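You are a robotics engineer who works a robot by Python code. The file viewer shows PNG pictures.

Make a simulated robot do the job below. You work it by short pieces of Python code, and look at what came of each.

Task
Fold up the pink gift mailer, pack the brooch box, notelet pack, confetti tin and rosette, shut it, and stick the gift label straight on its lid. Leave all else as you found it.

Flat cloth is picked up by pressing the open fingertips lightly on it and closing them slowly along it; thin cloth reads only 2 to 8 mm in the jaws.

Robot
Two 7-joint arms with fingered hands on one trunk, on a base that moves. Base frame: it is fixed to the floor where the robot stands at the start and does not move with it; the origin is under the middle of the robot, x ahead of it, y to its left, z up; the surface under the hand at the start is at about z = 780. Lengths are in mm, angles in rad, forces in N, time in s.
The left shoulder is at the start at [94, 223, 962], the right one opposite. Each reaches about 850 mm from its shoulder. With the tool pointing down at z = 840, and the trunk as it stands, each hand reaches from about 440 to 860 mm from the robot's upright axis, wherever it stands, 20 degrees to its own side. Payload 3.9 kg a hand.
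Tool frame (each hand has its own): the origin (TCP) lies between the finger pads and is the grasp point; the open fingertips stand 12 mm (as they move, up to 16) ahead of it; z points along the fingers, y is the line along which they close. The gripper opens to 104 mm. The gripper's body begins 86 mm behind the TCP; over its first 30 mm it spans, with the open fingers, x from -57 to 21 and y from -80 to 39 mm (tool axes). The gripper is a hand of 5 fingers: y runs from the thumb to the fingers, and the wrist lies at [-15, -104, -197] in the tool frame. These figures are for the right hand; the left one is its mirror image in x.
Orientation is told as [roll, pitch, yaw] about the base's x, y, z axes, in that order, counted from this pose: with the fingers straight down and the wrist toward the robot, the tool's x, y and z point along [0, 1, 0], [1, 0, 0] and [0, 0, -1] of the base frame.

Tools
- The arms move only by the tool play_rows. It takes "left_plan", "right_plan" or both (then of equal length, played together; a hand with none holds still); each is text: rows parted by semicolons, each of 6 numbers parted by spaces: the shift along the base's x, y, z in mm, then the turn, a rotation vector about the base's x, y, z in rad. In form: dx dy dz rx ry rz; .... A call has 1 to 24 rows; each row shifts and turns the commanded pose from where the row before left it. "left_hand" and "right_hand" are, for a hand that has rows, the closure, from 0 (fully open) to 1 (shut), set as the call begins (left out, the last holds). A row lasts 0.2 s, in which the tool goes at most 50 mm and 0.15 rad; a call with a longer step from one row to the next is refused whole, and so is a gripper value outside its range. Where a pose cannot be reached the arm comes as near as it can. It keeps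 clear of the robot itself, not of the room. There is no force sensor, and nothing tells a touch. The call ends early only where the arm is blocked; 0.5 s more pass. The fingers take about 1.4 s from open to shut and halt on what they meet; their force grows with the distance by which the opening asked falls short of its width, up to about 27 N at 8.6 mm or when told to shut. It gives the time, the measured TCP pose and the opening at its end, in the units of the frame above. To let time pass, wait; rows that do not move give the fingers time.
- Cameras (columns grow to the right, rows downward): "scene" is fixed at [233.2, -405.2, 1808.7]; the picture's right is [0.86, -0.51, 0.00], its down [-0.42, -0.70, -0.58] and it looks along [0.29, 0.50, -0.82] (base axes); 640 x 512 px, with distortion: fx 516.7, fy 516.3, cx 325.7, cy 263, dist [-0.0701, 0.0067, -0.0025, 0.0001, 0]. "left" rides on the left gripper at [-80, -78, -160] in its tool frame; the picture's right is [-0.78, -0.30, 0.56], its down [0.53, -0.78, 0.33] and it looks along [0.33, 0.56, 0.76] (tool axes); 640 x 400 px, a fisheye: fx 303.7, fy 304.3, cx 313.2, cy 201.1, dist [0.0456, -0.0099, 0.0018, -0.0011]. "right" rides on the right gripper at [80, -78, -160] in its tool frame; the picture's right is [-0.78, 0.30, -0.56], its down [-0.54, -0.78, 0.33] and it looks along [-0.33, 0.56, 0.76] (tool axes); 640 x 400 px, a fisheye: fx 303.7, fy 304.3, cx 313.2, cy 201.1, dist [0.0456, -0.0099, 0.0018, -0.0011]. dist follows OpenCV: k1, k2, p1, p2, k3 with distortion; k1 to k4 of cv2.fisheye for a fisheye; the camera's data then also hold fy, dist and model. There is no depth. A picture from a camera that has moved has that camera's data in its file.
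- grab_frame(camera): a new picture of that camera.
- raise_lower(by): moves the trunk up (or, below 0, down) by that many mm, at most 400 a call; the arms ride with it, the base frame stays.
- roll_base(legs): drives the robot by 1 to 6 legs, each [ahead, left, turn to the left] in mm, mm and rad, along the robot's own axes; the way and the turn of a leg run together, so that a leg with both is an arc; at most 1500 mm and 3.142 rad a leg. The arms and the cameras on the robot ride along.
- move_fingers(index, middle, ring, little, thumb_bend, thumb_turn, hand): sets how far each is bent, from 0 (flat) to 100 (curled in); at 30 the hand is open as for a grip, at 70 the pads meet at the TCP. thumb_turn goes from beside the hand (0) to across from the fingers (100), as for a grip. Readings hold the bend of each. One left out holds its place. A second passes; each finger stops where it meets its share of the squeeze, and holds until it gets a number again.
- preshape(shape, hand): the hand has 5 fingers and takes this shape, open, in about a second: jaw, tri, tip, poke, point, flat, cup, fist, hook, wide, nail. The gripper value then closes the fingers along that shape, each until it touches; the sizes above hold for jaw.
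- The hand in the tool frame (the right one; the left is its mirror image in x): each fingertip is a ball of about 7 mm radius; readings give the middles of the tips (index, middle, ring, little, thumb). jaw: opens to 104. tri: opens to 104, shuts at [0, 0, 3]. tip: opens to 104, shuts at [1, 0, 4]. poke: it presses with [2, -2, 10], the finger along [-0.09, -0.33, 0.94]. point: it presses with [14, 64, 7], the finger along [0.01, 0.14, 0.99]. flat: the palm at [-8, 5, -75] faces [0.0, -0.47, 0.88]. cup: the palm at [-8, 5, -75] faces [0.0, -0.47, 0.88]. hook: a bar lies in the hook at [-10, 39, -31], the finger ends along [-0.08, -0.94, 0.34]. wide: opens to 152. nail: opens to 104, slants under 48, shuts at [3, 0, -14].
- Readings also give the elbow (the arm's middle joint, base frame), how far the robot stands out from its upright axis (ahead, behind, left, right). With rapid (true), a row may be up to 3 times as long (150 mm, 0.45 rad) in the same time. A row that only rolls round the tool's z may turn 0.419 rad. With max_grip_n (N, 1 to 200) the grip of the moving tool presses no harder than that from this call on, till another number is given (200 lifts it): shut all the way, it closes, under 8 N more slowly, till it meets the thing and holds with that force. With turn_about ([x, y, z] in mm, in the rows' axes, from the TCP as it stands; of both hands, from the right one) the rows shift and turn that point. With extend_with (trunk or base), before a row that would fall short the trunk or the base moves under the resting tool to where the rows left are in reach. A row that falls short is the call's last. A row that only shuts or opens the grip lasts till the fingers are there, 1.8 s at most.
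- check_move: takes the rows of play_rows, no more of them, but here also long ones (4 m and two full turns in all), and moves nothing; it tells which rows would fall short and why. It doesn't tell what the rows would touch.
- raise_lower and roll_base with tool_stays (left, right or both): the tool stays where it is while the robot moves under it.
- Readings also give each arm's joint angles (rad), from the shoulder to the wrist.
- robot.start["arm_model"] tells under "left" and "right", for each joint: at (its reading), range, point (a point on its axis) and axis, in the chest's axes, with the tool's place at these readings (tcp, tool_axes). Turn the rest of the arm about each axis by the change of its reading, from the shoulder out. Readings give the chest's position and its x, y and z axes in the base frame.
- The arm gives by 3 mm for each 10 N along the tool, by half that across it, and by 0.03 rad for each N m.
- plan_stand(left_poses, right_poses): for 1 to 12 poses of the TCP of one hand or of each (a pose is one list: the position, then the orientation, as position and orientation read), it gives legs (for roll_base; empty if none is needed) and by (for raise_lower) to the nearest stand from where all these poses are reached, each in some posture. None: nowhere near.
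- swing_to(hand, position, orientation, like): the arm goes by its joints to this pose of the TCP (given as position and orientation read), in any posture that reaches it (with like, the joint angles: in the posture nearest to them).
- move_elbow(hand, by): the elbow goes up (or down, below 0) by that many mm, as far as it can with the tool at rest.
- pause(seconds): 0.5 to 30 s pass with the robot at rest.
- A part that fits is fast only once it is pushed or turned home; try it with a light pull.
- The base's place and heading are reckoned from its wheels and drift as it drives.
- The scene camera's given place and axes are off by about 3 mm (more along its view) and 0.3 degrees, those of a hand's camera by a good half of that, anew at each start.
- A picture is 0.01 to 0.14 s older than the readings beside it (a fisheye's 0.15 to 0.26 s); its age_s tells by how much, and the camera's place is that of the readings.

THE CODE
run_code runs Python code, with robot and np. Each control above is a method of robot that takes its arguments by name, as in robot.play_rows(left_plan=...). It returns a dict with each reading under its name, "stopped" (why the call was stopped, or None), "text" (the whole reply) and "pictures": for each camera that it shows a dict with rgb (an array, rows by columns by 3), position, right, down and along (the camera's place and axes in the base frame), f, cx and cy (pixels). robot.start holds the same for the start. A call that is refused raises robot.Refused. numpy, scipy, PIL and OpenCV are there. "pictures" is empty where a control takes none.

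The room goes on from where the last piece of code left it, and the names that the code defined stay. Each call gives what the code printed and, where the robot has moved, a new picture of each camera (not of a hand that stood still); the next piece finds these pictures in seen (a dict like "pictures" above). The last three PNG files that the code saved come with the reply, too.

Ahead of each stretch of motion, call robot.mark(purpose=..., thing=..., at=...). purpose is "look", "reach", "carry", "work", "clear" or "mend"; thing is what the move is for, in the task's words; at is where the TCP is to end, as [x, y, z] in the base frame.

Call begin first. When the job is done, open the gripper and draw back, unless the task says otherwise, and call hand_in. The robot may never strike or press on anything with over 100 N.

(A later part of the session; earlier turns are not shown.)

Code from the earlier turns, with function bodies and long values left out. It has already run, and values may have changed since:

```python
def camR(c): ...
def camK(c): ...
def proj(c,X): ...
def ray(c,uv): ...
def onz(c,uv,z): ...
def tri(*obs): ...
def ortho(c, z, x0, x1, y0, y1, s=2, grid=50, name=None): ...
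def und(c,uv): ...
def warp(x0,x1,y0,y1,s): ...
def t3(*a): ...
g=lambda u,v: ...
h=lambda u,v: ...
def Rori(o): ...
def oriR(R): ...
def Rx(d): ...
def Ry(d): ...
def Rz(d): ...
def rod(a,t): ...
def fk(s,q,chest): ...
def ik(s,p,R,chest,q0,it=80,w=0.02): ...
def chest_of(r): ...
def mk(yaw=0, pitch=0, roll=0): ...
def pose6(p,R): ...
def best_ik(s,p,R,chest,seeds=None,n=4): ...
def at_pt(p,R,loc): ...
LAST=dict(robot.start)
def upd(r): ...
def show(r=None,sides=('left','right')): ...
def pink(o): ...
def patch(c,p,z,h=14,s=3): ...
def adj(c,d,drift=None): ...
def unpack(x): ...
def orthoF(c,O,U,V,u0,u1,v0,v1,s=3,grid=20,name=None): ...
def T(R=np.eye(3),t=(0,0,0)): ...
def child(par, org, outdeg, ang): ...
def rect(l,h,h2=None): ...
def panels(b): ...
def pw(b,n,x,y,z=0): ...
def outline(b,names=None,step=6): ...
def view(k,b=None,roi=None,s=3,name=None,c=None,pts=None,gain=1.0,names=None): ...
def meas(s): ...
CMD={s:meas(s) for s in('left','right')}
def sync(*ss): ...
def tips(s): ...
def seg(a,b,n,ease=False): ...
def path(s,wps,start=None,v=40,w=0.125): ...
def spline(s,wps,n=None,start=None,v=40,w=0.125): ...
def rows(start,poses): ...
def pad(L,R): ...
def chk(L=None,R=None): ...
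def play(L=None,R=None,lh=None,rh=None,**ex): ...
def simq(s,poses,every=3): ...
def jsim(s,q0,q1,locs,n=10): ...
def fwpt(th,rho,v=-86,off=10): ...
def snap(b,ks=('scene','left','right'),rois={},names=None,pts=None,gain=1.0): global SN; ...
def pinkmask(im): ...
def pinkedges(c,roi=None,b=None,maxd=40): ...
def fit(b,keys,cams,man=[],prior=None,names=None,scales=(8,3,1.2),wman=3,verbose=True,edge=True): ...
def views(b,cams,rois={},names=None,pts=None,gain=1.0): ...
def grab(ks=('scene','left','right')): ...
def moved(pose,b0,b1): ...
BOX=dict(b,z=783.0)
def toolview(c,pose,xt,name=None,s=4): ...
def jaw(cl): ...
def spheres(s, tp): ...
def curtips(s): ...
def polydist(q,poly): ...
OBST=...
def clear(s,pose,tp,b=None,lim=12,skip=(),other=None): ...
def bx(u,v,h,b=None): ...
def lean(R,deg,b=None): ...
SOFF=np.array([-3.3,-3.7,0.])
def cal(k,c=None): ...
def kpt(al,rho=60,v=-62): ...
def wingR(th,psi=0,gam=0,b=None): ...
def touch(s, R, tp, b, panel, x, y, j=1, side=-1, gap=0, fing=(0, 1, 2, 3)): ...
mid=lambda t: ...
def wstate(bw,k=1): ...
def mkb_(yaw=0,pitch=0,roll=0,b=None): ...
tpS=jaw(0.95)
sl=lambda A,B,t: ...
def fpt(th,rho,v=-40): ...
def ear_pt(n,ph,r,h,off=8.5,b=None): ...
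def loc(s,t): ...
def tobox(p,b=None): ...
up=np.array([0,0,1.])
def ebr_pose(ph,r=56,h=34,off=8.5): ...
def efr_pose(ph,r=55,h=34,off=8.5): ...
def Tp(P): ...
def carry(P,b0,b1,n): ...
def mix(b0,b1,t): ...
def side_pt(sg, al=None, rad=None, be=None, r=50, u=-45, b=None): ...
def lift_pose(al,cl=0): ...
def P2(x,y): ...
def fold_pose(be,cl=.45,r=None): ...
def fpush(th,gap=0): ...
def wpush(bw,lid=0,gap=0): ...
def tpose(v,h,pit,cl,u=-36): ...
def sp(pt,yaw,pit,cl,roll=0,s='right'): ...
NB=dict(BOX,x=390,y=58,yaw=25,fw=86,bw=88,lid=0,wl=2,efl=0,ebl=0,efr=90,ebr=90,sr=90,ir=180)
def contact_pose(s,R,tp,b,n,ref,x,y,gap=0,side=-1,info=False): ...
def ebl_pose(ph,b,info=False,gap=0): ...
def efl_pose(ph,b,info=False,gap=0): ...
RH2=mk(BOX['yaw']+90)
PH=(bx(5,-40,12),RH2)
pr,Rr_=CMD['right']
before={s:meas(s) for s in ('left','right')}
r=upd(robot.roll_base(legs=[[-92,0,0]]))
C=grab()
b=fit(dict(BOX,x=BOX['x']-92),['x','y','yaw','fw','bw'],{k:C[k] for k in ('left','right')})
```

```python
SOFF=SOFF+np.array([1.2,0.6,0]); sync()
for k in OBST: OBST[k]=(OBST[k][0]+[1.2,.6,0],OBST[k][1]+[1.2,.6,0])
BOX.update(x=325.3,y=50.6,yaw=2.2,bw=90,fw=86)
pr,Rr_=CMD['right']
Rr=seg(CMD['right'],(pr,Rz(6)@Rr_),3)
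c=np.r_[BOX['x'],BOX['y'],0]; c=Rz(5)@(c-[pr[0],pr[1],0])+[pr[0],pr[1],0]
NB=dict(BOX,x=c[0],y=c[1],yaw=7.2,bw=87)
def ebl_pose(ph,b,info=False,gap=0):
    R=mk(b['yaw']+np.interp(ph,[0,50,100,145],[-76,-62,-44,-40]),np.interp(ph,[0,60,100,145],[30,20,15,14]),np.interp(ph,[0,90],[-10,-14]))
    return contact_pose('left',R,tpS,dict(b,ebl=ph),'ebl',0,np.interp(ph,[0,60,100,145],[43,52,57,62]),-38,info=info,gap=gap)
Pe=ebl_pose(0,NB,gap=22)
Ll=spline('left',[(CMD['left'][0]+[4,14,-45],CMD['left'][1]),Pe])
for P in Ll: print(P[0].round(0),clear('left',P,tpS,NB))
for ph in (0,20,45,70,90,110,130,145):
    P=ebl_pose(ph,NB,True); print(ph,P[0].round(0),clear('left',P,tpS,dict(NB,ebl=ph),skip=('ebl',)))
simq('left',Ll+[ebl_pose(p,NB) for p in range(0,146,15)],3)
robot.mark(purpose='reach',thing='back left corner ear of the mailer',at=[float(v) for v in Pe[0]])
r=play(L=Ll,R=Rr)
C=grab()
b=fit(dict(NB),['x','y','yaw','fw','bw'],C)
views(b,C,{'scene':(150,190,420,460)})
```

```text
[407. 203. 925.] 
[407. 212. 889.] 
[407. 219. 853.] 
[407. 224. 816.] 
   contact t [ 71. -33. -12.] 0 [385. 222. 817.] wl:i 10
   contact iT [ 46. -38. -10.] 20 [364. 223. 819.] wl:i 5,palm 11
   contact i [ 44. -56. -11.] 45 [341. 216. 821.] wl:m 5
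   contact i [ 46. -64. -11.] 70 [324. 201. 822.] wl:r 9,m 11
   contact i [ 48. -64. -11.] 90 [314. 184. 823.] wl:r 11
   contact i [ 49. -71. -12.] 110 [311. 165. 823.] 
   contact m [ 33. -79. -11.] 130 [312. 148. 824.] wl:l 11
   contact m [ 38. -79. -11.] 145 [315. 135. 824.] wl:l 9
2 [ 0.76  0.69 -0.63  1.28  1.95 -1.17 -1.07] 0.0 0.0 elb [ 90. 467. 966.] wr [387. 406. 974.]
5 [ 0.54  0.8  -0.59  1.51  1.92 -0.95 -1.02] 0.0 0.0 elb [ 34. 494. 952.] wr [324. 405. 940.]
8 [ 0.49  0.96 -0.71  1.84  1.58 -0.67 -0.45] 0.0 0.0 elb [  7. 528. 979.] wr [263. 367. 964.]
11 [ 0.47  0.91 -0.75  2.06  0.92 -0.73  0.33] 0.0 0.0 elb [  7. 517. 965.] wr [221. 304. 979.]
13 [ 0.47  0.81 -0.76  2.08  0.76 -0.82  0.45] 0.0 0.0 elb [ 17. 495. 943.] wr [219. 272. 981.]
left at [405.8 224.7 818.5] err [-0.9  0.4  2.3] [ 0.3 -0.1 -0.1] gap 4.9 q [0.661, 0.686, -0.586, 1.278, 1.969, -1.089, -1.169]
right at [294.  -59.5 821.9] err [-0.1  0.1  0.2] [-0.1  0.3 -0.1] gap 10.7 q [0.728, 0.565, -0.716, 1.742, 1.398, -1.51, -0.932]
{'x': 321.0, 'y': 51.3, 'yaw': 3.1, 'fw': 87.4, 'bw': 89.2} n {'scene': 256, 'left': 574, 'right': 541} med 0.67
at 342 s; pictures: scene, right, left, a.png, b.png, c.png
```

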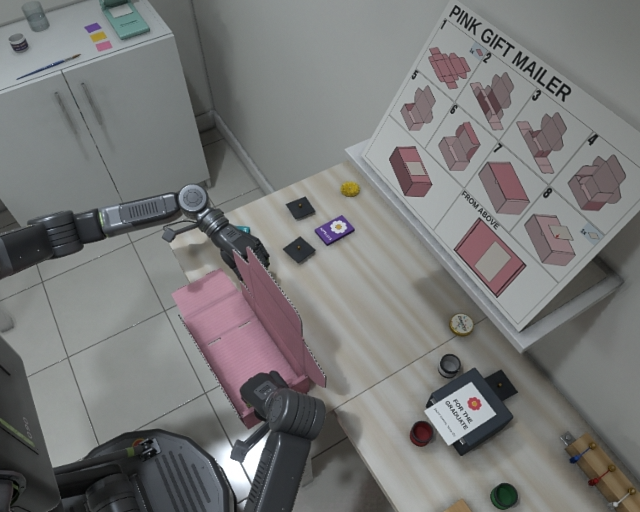

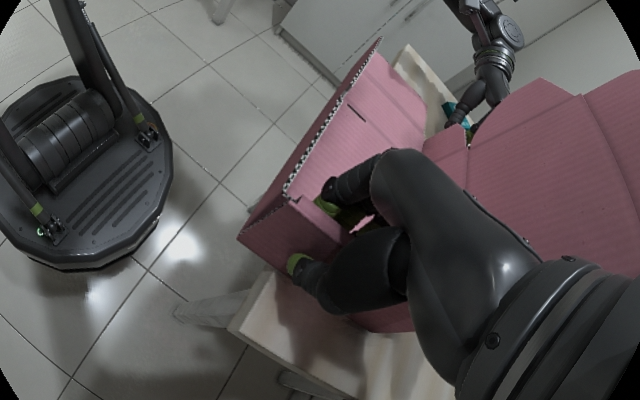

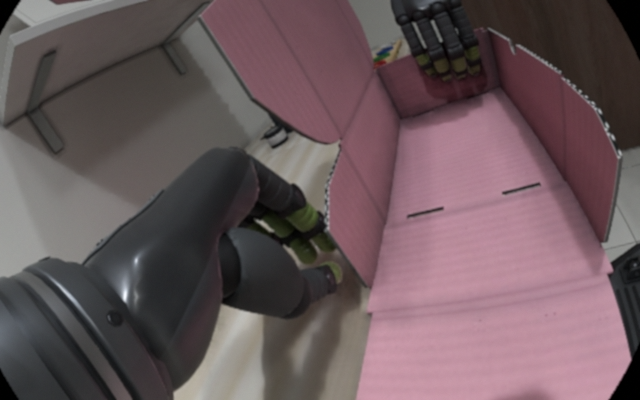

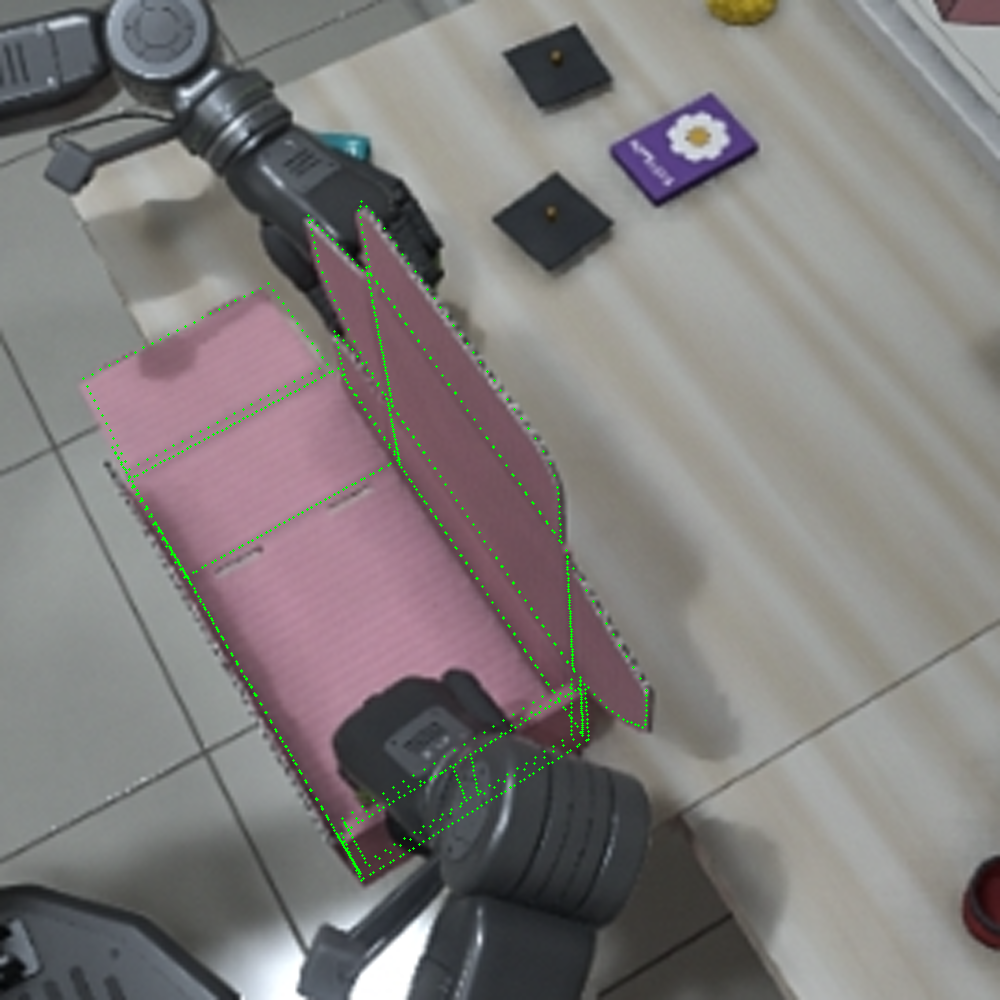

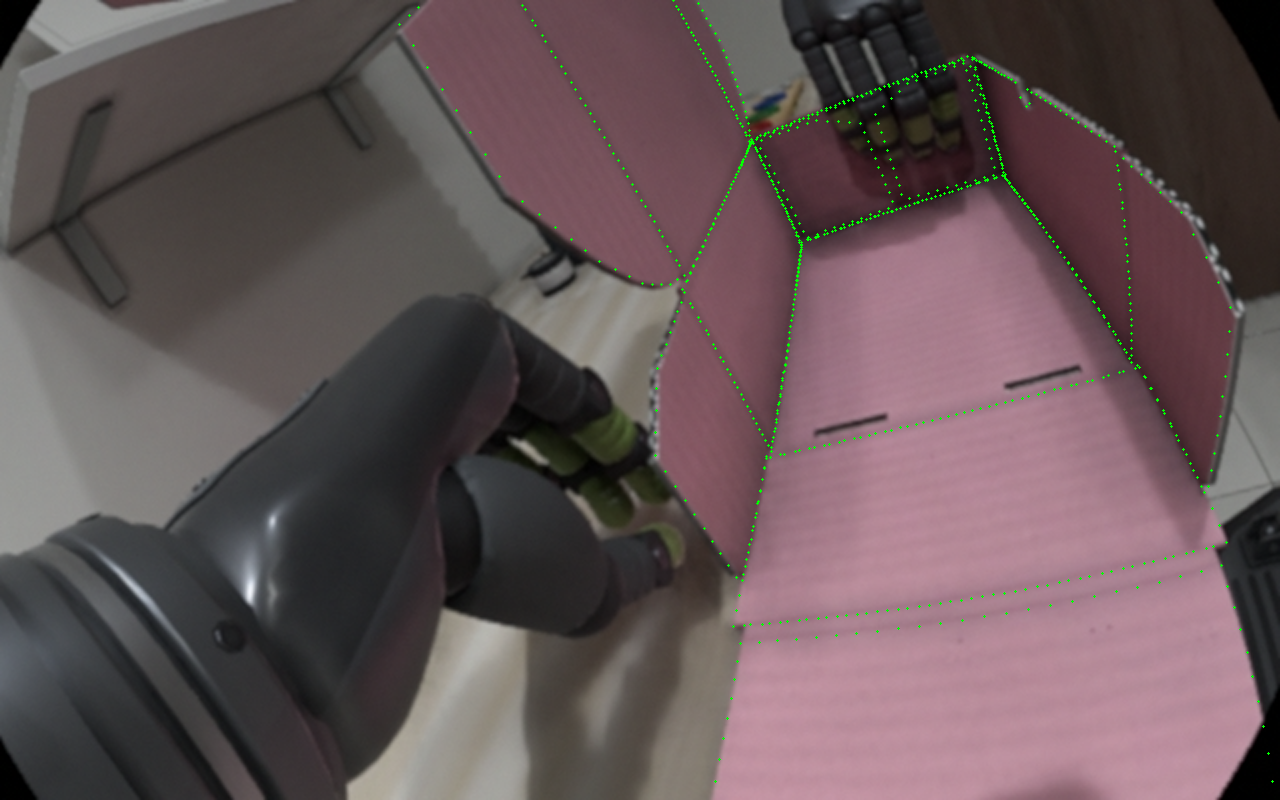

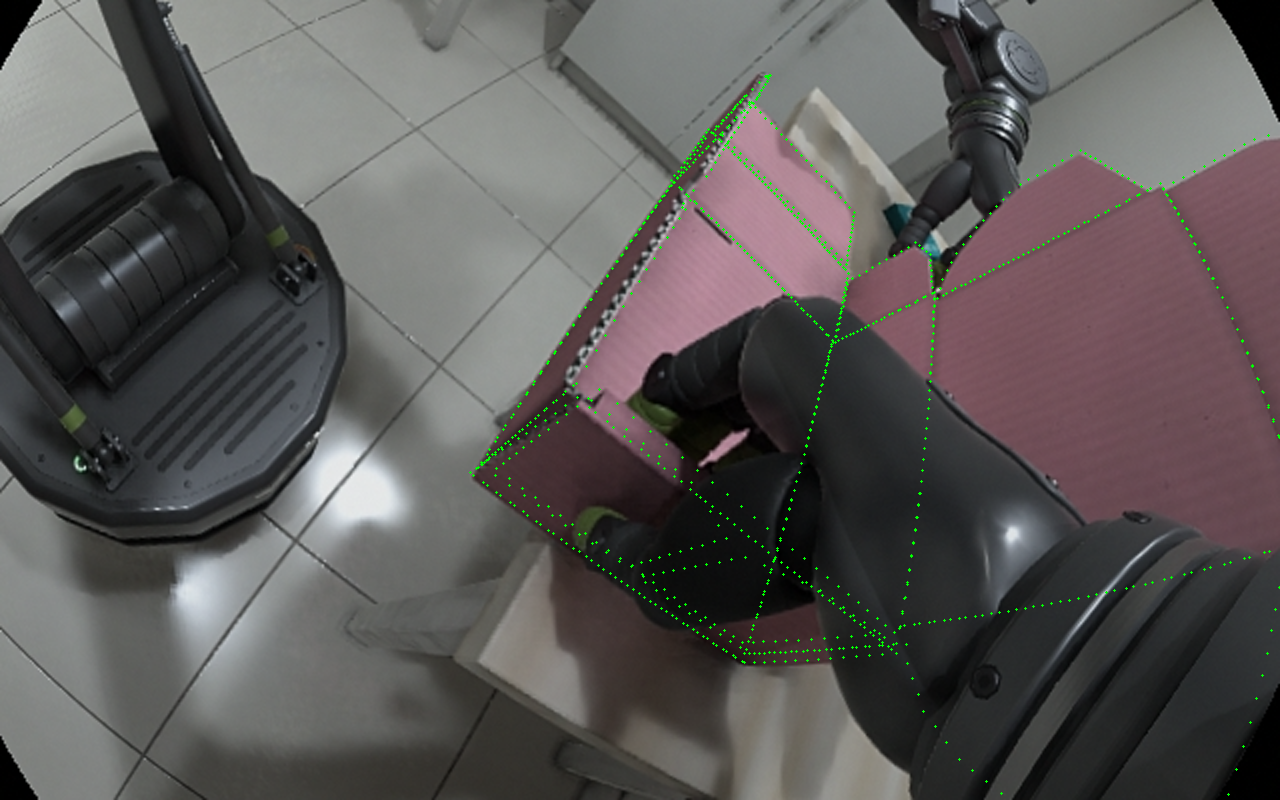

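```python
BOX.update({k:float(b[k]) for k in ('x','y','yaw','bw')})
pr,Rr_=CMD['right']
c=np.r_[BOX['x'],BOX['y'],0]; c=Rz(3.5)@(c-[pr[0],pr[1],0])+[pr[0],pr[1],0]
NB=dict(BOX,x=c[0],y=c[1],yaw=BOX['yaw']+3.5)
Pe=ebl_pose(0,NB,gap=0); print(Pe[0]-CMD['left'][0])
robot.mark(purpose='work',thing='back left corner ear of the mailer',at=[float(v) for v in Pe[0]])
r=play(L=seg(CMD['left'],Pe,3))
C=grab(); b=fit(dict(NB),['x','y','yaw','fw','bw'],C)
RH2=mk(b['yaw']+90,-4)
pH=bx(8,-96,0,b); pH[2]=788.5+2
for z in (0,6): print(clear('right',(pH+up*z,RH2),jaw(.33),b))
views(b,C,{'scene':(150,190,420,460)})
```

```text
[-23.12   -3.866   1.727]
left at [383.1 221.1 818.5] err [-0.5  0.6  0.6] [ 0.3 -0.1  0.1] gap 4.8 q [0.597, 0.731, -0.572, 1.389, 1.967, -1.058, -1.134]
right at [293.7 -59.7 821.9] err [-0.4 -0.1  0.2] [-0.1  0.2  0.1] gap 10.7 q [0.73, 0.565, -0.716, 1.74, 1.4, -1.511, -0.935]
{'x': 317.5, 'y': 53.4, 'yaw': 5.0, 'fw': 87.6, 'bw': 89.1} n {'scene': 253, 'left': 527, 'right': 536} med 0.69
base:mT -6,iT -5,rT -2,m -1; bw:l 10; lid:palm 7,l 9; wr:wrist 6,palm 7; sr:t 1; irs:t 2; ir:t 9; table:mT -3,iT -3,rT 1,m 2
base:mT 0,iT 1,rT 4,m 5; bw:l 10; lid:palm 7,l 9; wr:palm 7,wrist 9; sr:t 5; irs:t 5; table:mT 3,iT 3,rT 7,m 8
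at 343 s; pictures: scene, left, a.png, b.png, c.png
```

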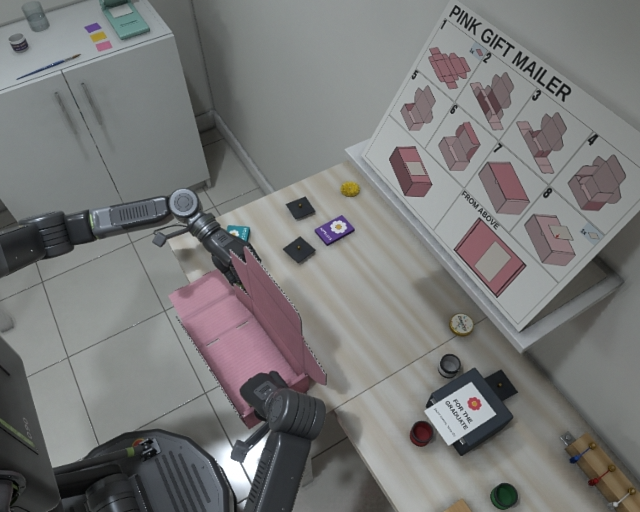

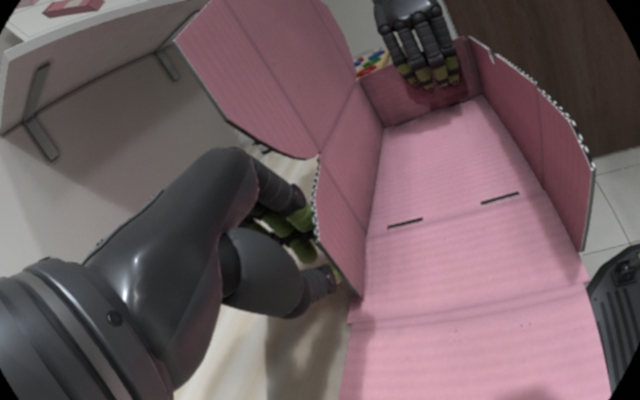

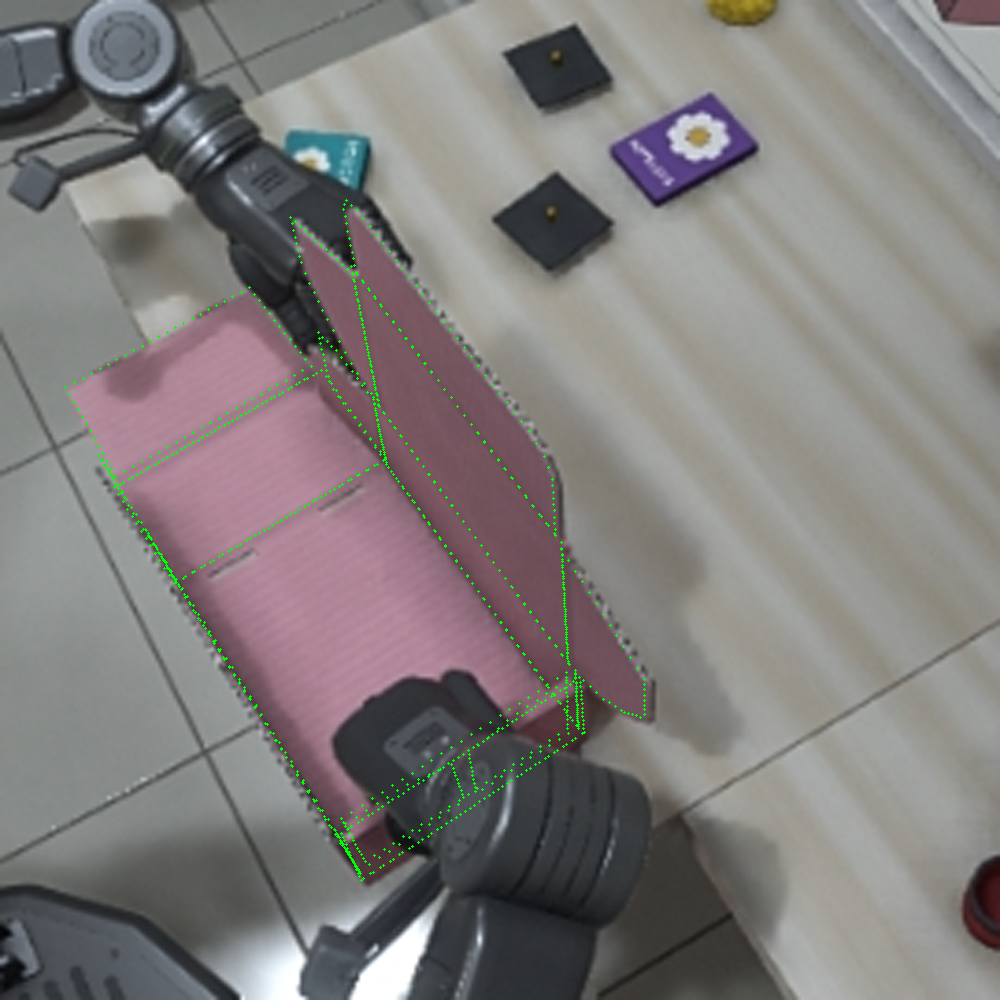

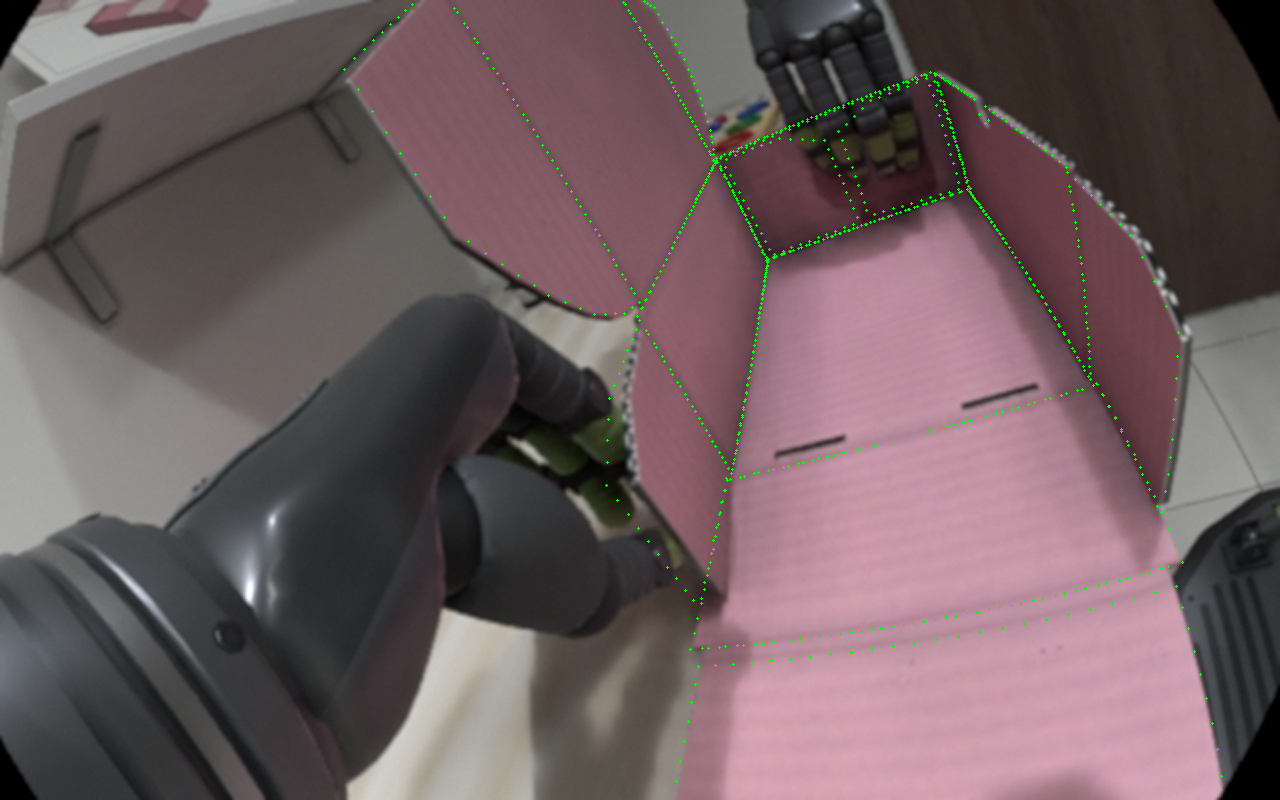

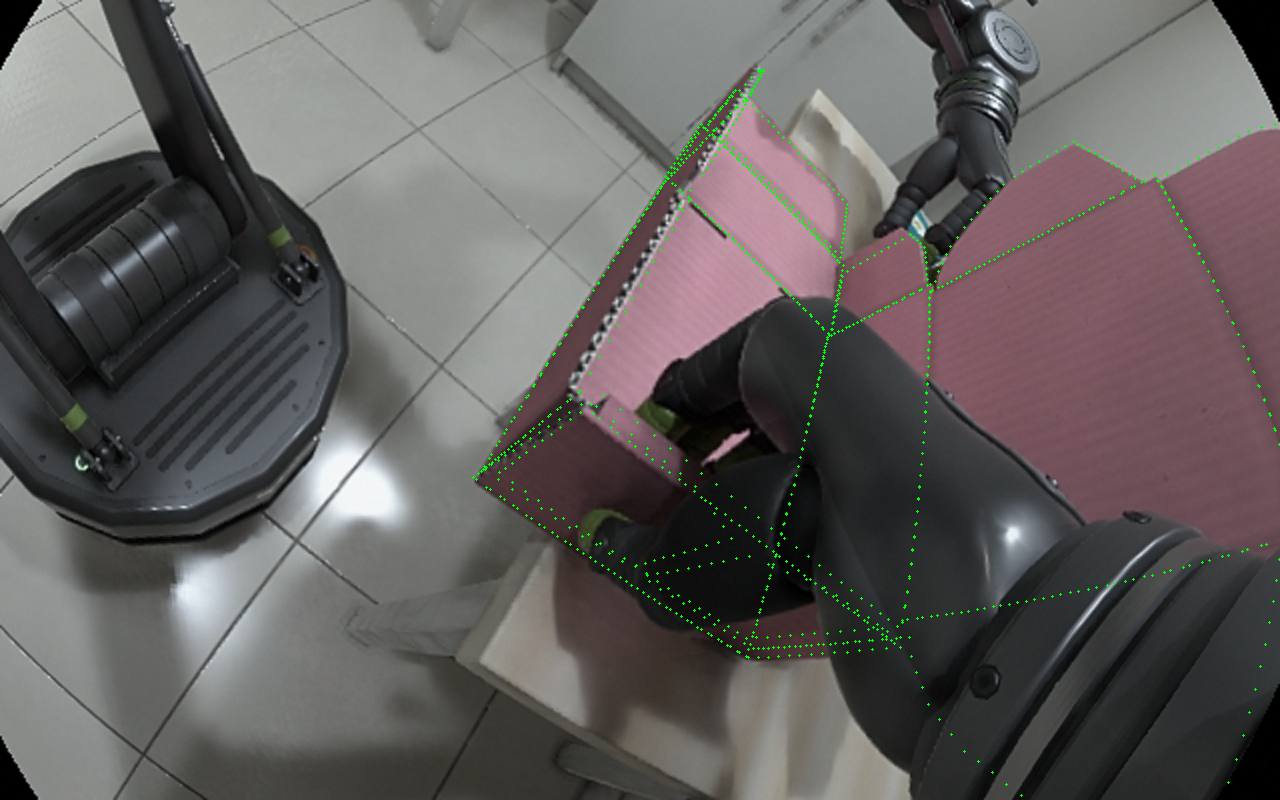

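```python
BOX.update({k:float(b[k]) for k in ('x','y','yaw','bw')}); BOX['fw']=86.5
pH=bx(2,-102,0); pH[2]=790.5
pr,Rr_=CMD['right']
Rr=[(pr,Rr_),(pr,Rr_)]+spline('right',[(pH+[-6,0,22],RH2),(pH+[0,0,8],RH2)],v=22)+[(pH+up*3,RH2),(pH,RH2)]
for P in Rr[2:]: print(P[0].round(0),clear('right',P,jaw(.25),BOX,skip=('table',)))
robot.mark(purpose='work',thing='base of the pink gift mailer, held down',at=[float(v) for v in pH])
r=play(R=Rr,rh=0.25)
C=grab(); b=fit(dict(BOX,ebl=3),['x','y','yaw','fw','bw'],C)
print(tobox(tips('right'),b).round(0),LAST['right_fingertips'])
views(b,C,{'scene':(150,190,420,460),'left':(320,0,560,160)},gain=1.3)
```

```text
[311. -51. 819.] 
[322. -48. 813.] 
[328. -48. 798.] base:mT 2,iT 3,rT 6,m 7; sr:t 11; irs:t 11
[328. -48. 794.] base:mT -3,iT -2,rT 1,m 2; sr:t 8; irs:t 8
[328. -48. 790.] base:mT -6,iT -5,rT -2,m -1; sr:t 6; irs:t 7,palm 11; ir:palm 11
left at [381.6 220.7 819.7] err [-2.   0.2  1.8] [ 0.3 -0.1 -0. ] gap 4.8 q [0.599, 0.73, -0.572, 1.388, 1.967, -1.058, -1.136]
right at [330.  -45.7 796.6] err [1.7 2.3 6.1] [ 0.8 -0.4  0.2] gap 77.8 q [0.771, 0.483, -0.768, 1.597, 1.29, -1.461, -0.923]
{'x': 315.6, 'y': 51.1, 'yaw': 5.7, 'fw': 86.9, 'bw': 88.5} n {'scene': 253, 'left': 578, 'right': 470} med 0.87
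[[  -1.  -52.    7.]
 [  16.  -53.    9.]
 [  33.  -52.   11.]
 [  47.  -50.   25.]
 [   4. -146.   13.]] [[6.1, 45.8, 4.6], [-10.8, 45.1, 2.7], [-27.6, 46.2, 1.1], [-42.3, 47.7, -13.7], [0.3, -47.9, 3.4]]
at 346 s; pictures: scene, right, a.png, b.png, c.png
```

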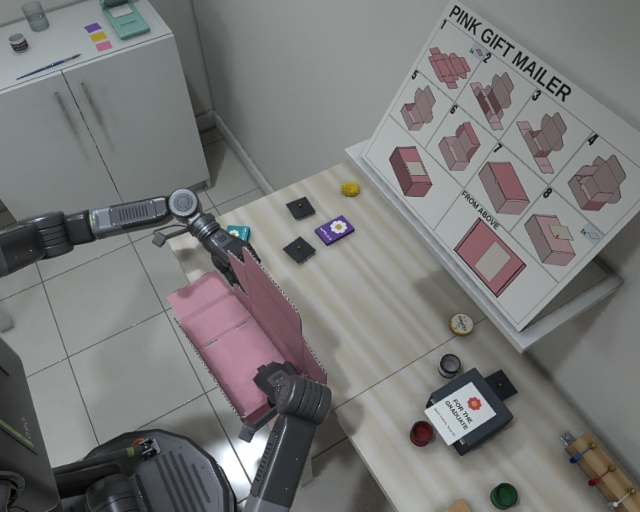

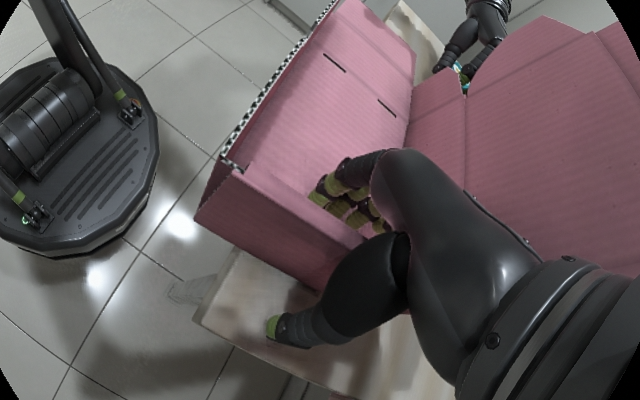

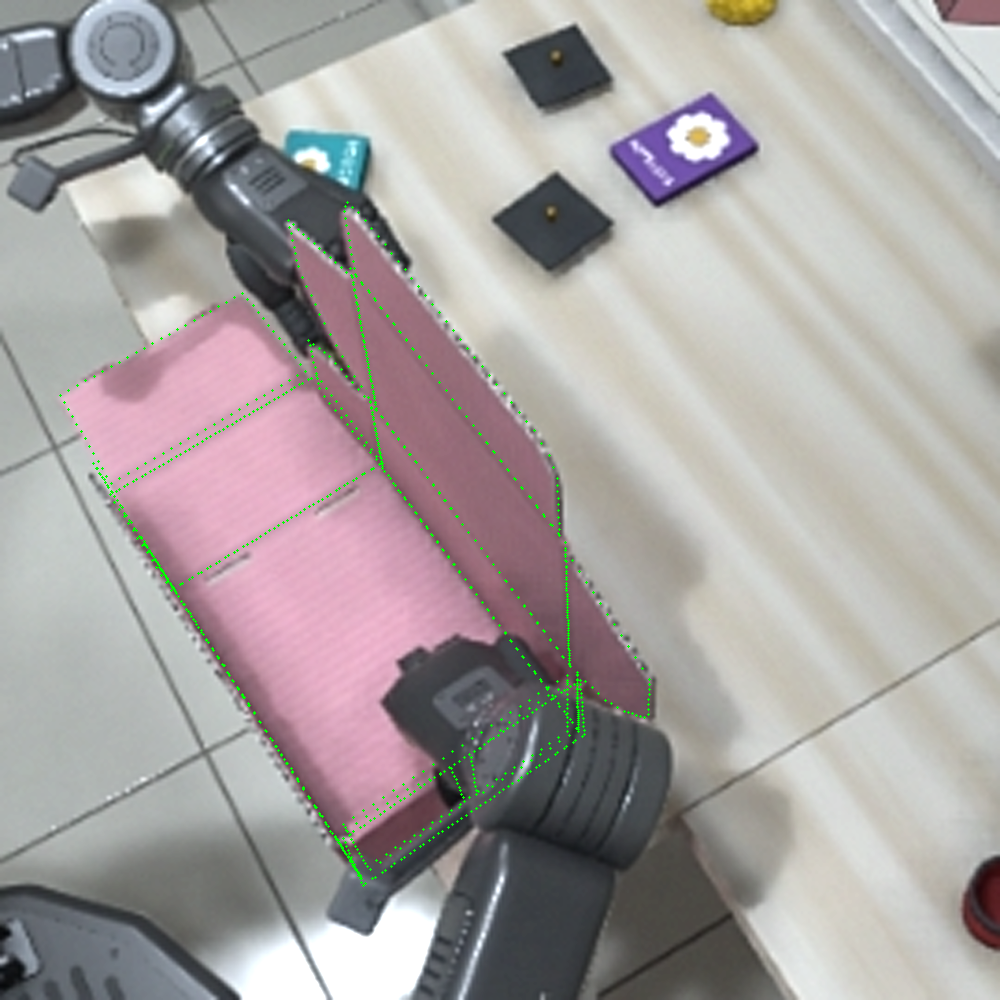

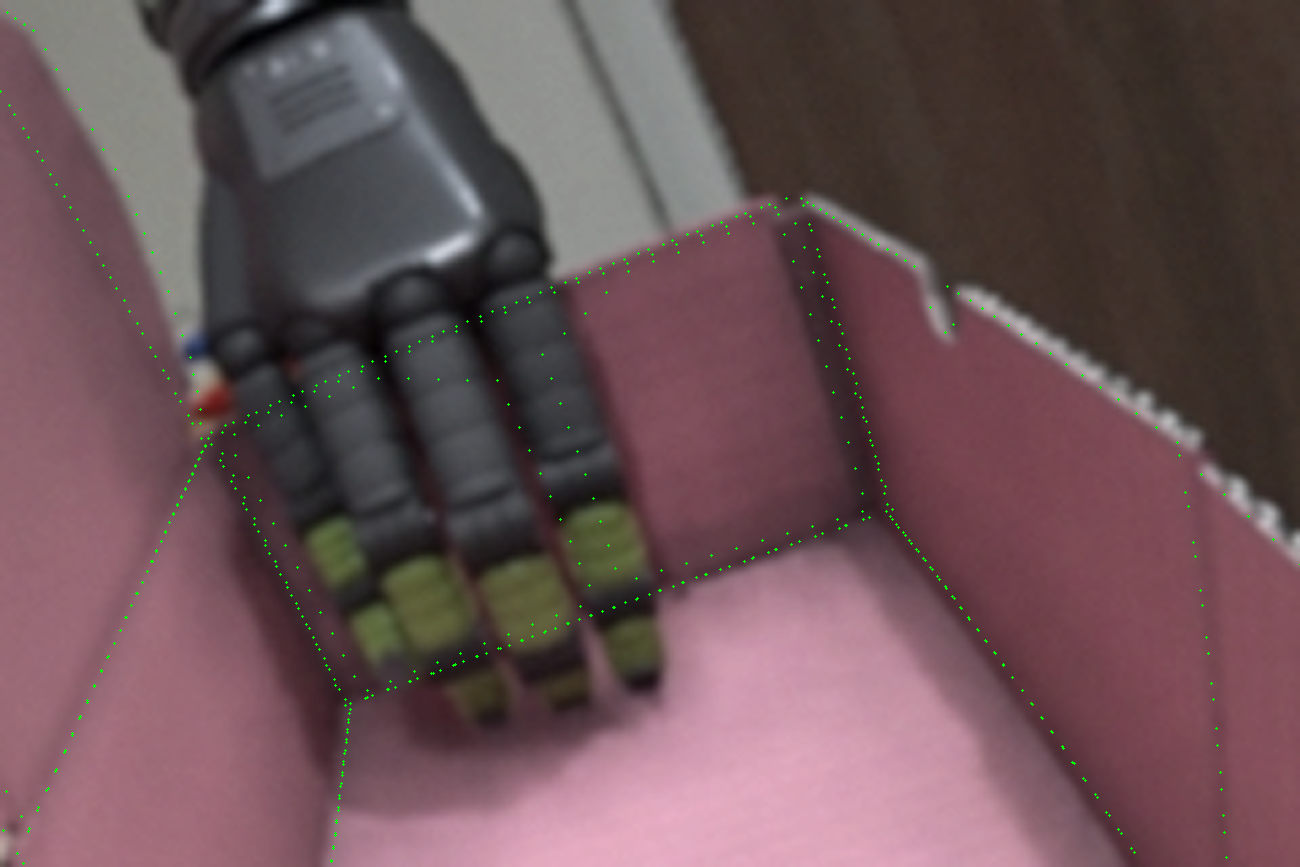

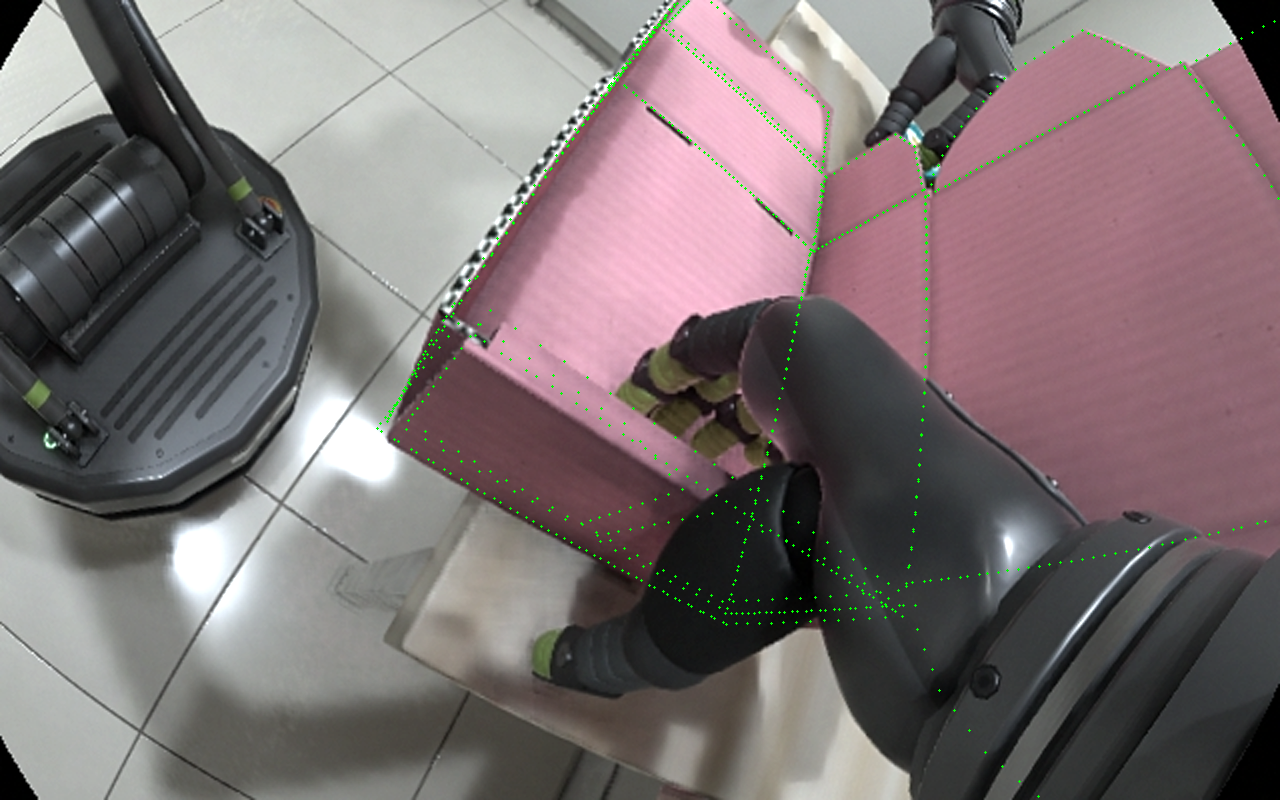

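```python
BOX.update({k:float(b[k]) for k in ('x','y','yaw','bw')})
OTr=(meas('right'),curtips('right'))
S=[ebl_pose(ph,BOX) for ph in np.r_[14:135:13,141]]
for P in S[-3:]: print(P[0].round(0),clear('left',P,tpS,BOX,other=OTr,skip=('ebl',)))
robot.mark(purpose='work',thing='back left corner ear of the mailer',at=[float(v) for v in S[-1][0]])
r=play(L=S)
C=grab(); b=fit(dict(BOX,ebl=141),['x','y','yaw','fw','bw'],C)
views(b,C,{'scene':(150,190,420,460),'right':(280,0,560,180)},gain=1.3)
```

```text
[313. 156. 822.] wl:palm 10,l 11
[313. 146. 822.] wl:l 11
[314. 138. 822.] wl:l 10
left at [313.8 137.2 822.2] err [-0.4 -0.4  0.1] [ 0.2 -0.2  0. ] gap 5.1 q [0.463, 0.777, -0.735, 2.066, 0.773, -0.853, 0.41]
right at [327.7 -46.5 797. ] err [-0.6  1.5  6.5] [ 1.2 -0.3  0.3] gap 79.2 q [0.77, 0.485, -0.763, 1.6, 1.297, -1.459, -0.929]
{'x': 315.7, 'y': 52.0, 'yaw': 7.6, 'fw': 85.4, 'bw': 84.9} n {'scene': 277, 'left': 716, 'right': 501} med 0.7
at 350 s; pictures: scene, left, a.png, b.png, c.png
```

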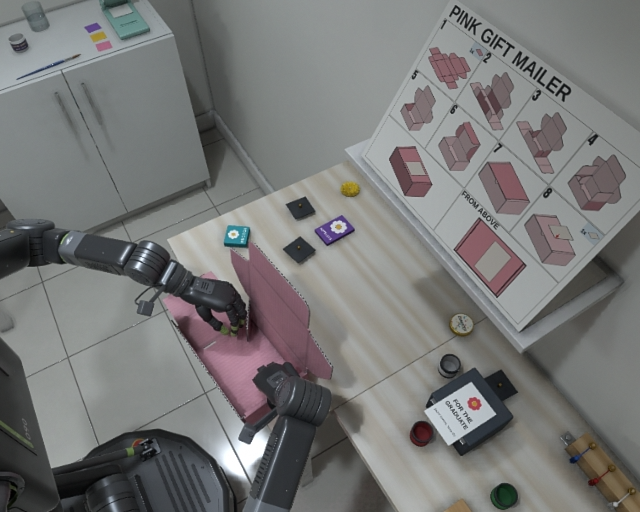

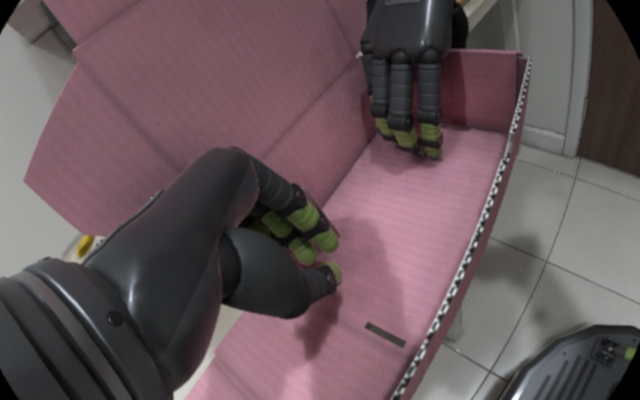

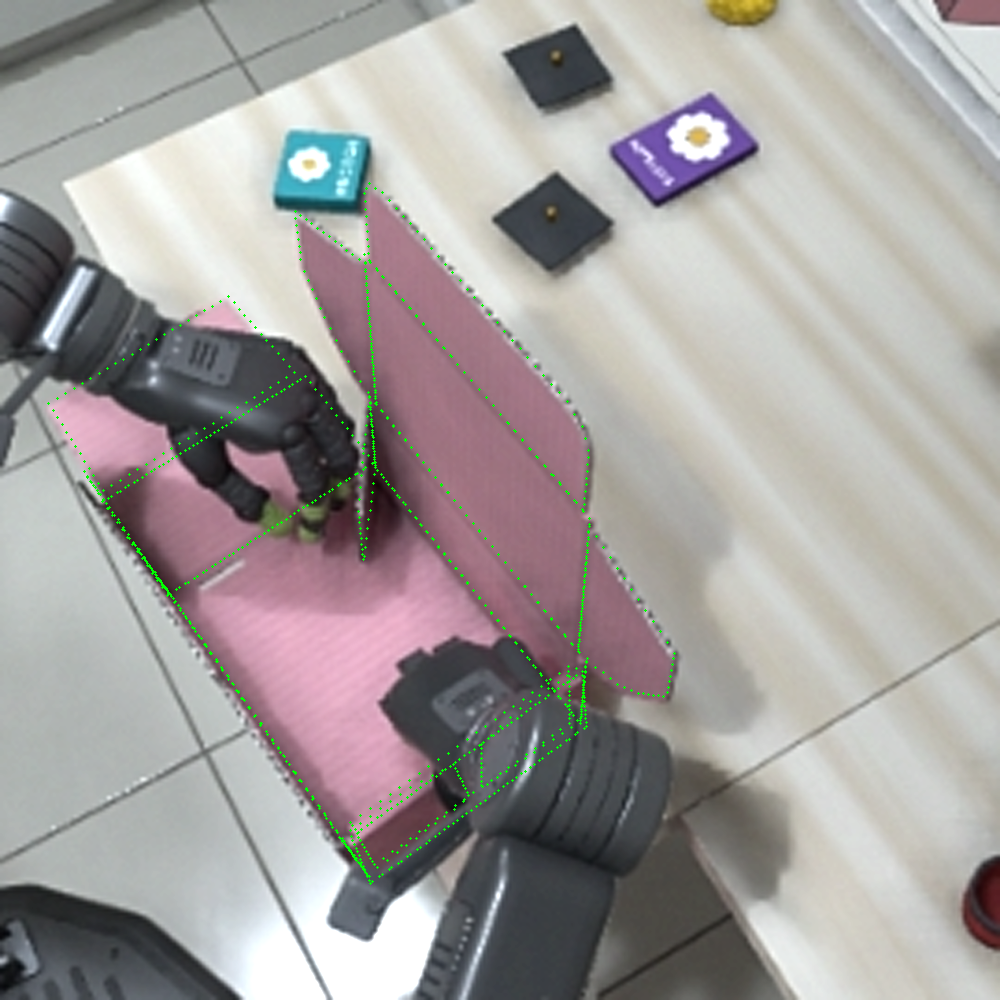

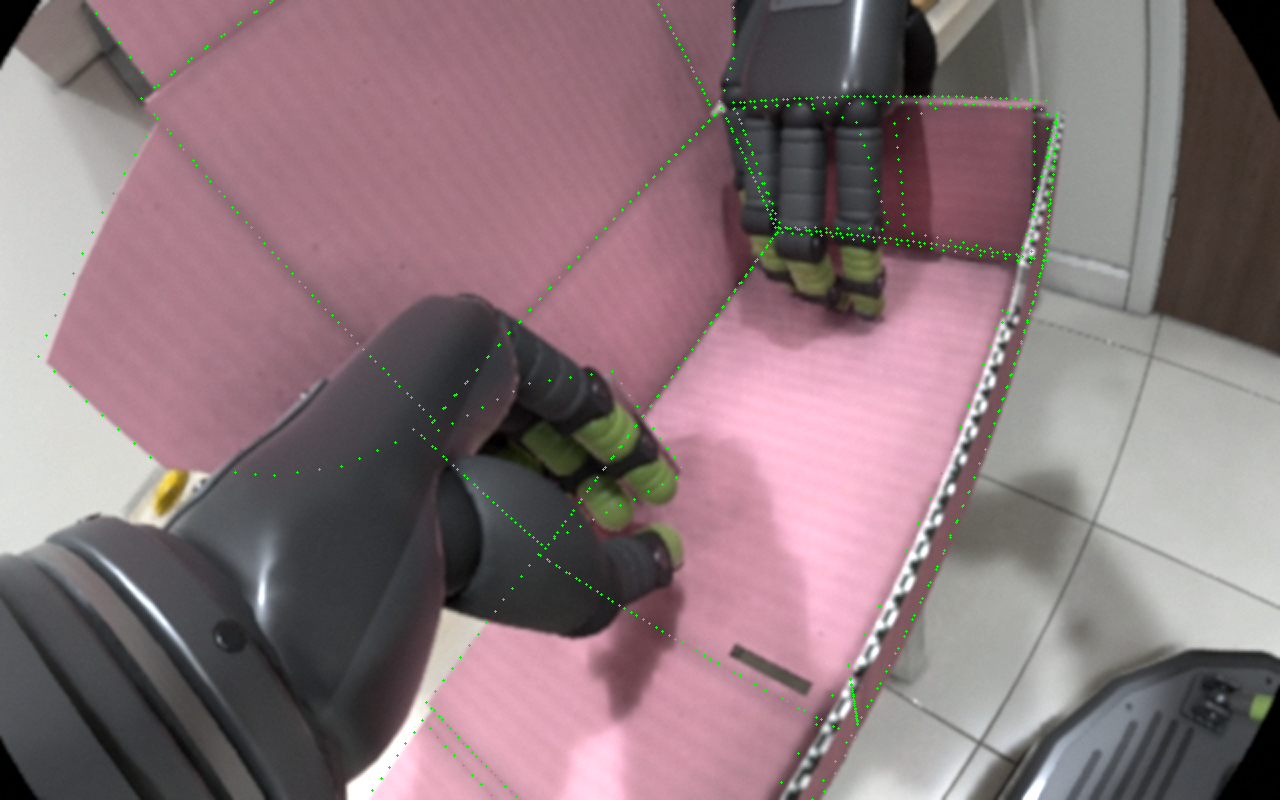

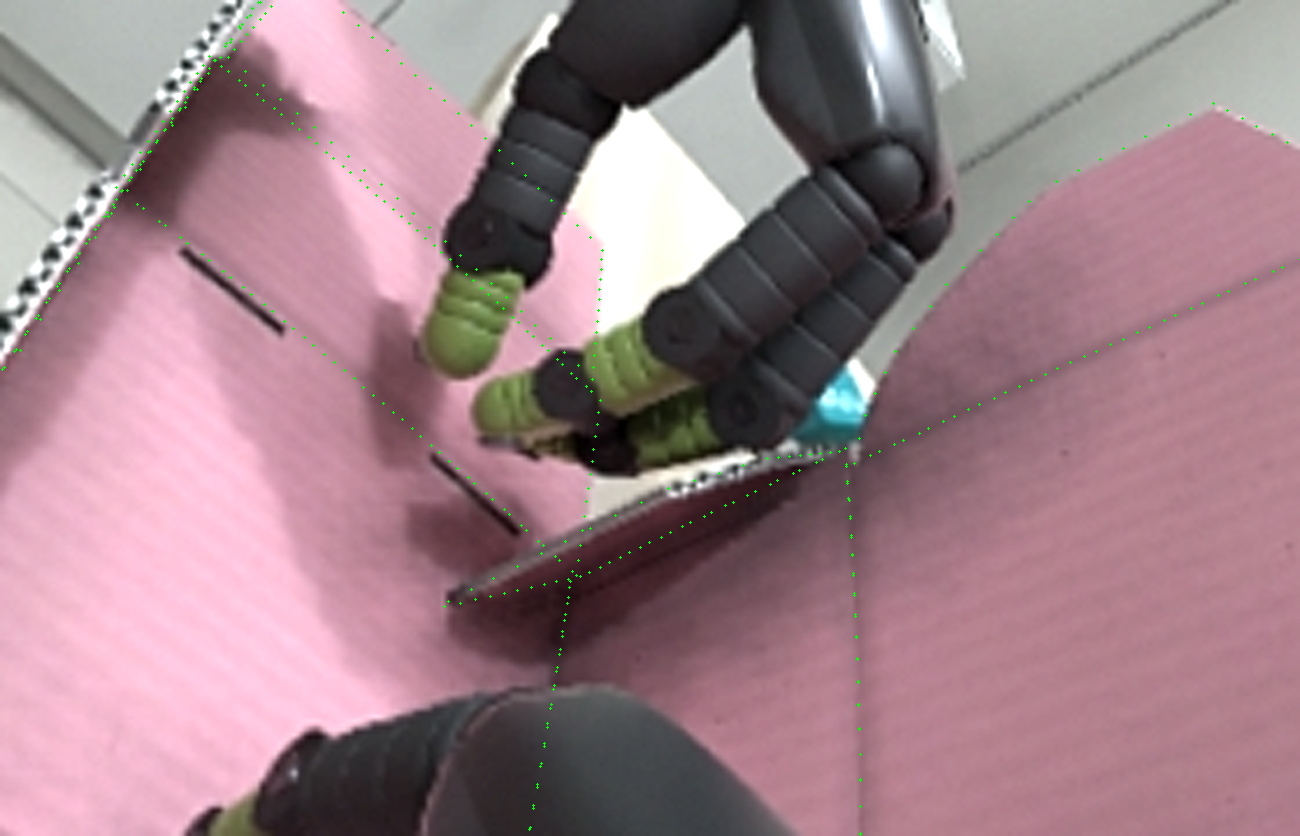

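```python
upd(robot.pause(seconds=12))
C=grab(); b=fit(b,['x','y','yaw','fw','bw'],C)
if b['bw']>82:
    upd(robot.pause(seconds=16)); C=grab(); b=fit(b,['x','y','yaw','fw','bw'],C)
BOX.update({k:float(b[k]) for k in ('x','y','yaw','bw','fw')})
tp=jaw(.4); tpl=loc('left',tp)
def efl_pose(ph,r=55,h=34,off=8.5):
    psi=np.interp(ph,[0,90,150],[3,3,8]); pit=np.interp(ph,[0,60,100,150],[26,16,8,0])
    R=mk(BOX['yaw']+psi,pit,-8)
    return at_pt(ear_pt('efl',ph,r,h,off),R,tpl[0]),R
for ph in (-10,0,30,60,90,120,143):
    P=efl_pose(ph); print(ph,P[0].round(0),clear('left',P,tp,dict(BOX,efl=max(ph,0),ebl=84),other=OTr))
Pf=efl_pose(-9)
def lp(u,v,h,yaw,pit,roll=-8): return sp(bx(u,v,h),BOX['yaw']+yaw,pit,.4,roll,'left')
A1=[ebl_pose(ph,BOX) for ph in (124,104,84)]
A2=spline('left',[lp(8,160,42,-34,14,-12),lp(-35,196,42,-14,16),lp(-92,192,36,0,23),Pf],start=A1[-1],v=35)
for P in A2: print(P[0].round(0),clear('left',P,tp,dict(BOX,ebl=84)))
simq('left',A1+A2+[efl_pose(p) for p in range(0,144,13)],3); chk(L=A1+A2)
view('left',b,(340,20,560,160),5,'a.png',c=C['left'],gain=1.4)
```

```text
{'x': 315.4, 'y': 52.1, 'yaw': 7.4, 'fw': 85.4, 'bw': 84.9} n {'scene': 278, 'left': 738, 'right': 478} med 0.64
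{'x': 316.0, 'y': 52.2, 'yaw': 7.4, 'fw': 85.3, 'bw': 85.0} n {'scene': 280, 'left': 748, 'right': 489} med 0.69
-10 [168. 193. 801.] efl:m 3,i 6,iT 8,mT 9
0 [177. 197. 801.] efl:i -4,m -2,iT -2,mT 0
30 [205. 198. 807.] efl:i -4,iT -1,m 4,mT 8
60 [229. 184. 812.] efl:i -3,iT -1,m 11
90 [244. 160. 817.] efl:iT -2,i -1
120 [244. 130. 820.] ebl:m 12; efl:iT -2,i 0
143 [235. 109. 821.] efl:iT -2,i 1,mT 7,m 11
[297. 212. 820.] 
[277. 230. 818.] 
[259. 239. 817.] 
[243. 247. 817.] 
[227. 251. 817.] 
[204. 250. 815.] 
[175. 242. 810.] 
[163. 228. 805.] 
[169. 194. 801.] efl:m 3,i 5,iT 7,mT 8
2 [ 0.5   0.96 -0.76  1.98  1.2  -0.64  0.03] 0.0 0.0 elb [  5. 529. 980.] wr [237. 334. 975.]
5 [ 0.08  1.1  -0.52  2.28  0.52 -0.7   0.75] 0.1 0.0 elb [-73. 556. 996.] wr [138. 339. 976.]
8 [-0.32  0.91 -0.37  2.49 -0.13 -0.97  1.09] 5.7 0.3 elb [-153.  521.  953.] wr [ 50. 297. 963.]
9 [-0.48  0.75 -0.41  2.49 -0.46 -0.96  1.17] 16.7 1.0 elb [-202.  485.  932.] wr [ 12. 271. 937.]
10 [-0.55  0.58 -0.48  2.49 -0.72 -0.99  1.18] 10.7 0.8 elb [-237.  439.  912.] wr [-12. 236. 929.]
11 [-0.51  0.42 -0.6   2.46 -0.87 -1.04  1.13] 0.0 0.0 elb [-241.  390.  886.] wr [-14. 194. 929.]
14 [-0.34  0.41 -0.55  2.47 -0.61 -1.17  0.99] 0.0 0.0 elb [-195.  390.  865.] wr [ 28. 202. 947.]
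17 [-0.13  0.33 -0.54  2.43 -0.4  -1.38  0.85] 0.0 0.0 elb [-134.  364.  841.] wr [ 76. 190. 973.]
20 [ 0.03  0.19 -0.57  2.36 -0.32 -1.6   0.77] 0.0 0.0 elb [-84. 318. 828.] wr [111. 160. 997.]
23 [ 0.09  0.05 -0.64  2.3  -0.38 -1.76  0.78] 0.0 0.0 elb [-65. 273. 825.] wr [ 119.  122. 1013.]
left hand would fall short: row 10, 11 (row 10: joint 4 at its end (1 is at the shoulder); short by 32.0 mm and 0.122 rad; another posture of the arm reaches the last pose; with extend_with the robot looks for a place from which the rows are in reach)
left fingertips at the last pose, as now bent (base frame): [[181.0, 190.0, 803.0], [178.0, 207.0, 801.0], [174.0, 223.0, 803.0], [166.0, 239.0, 812.0], [161.0, 192.0, 794.0]]
at 378 s; pictures: scene, a.png
```

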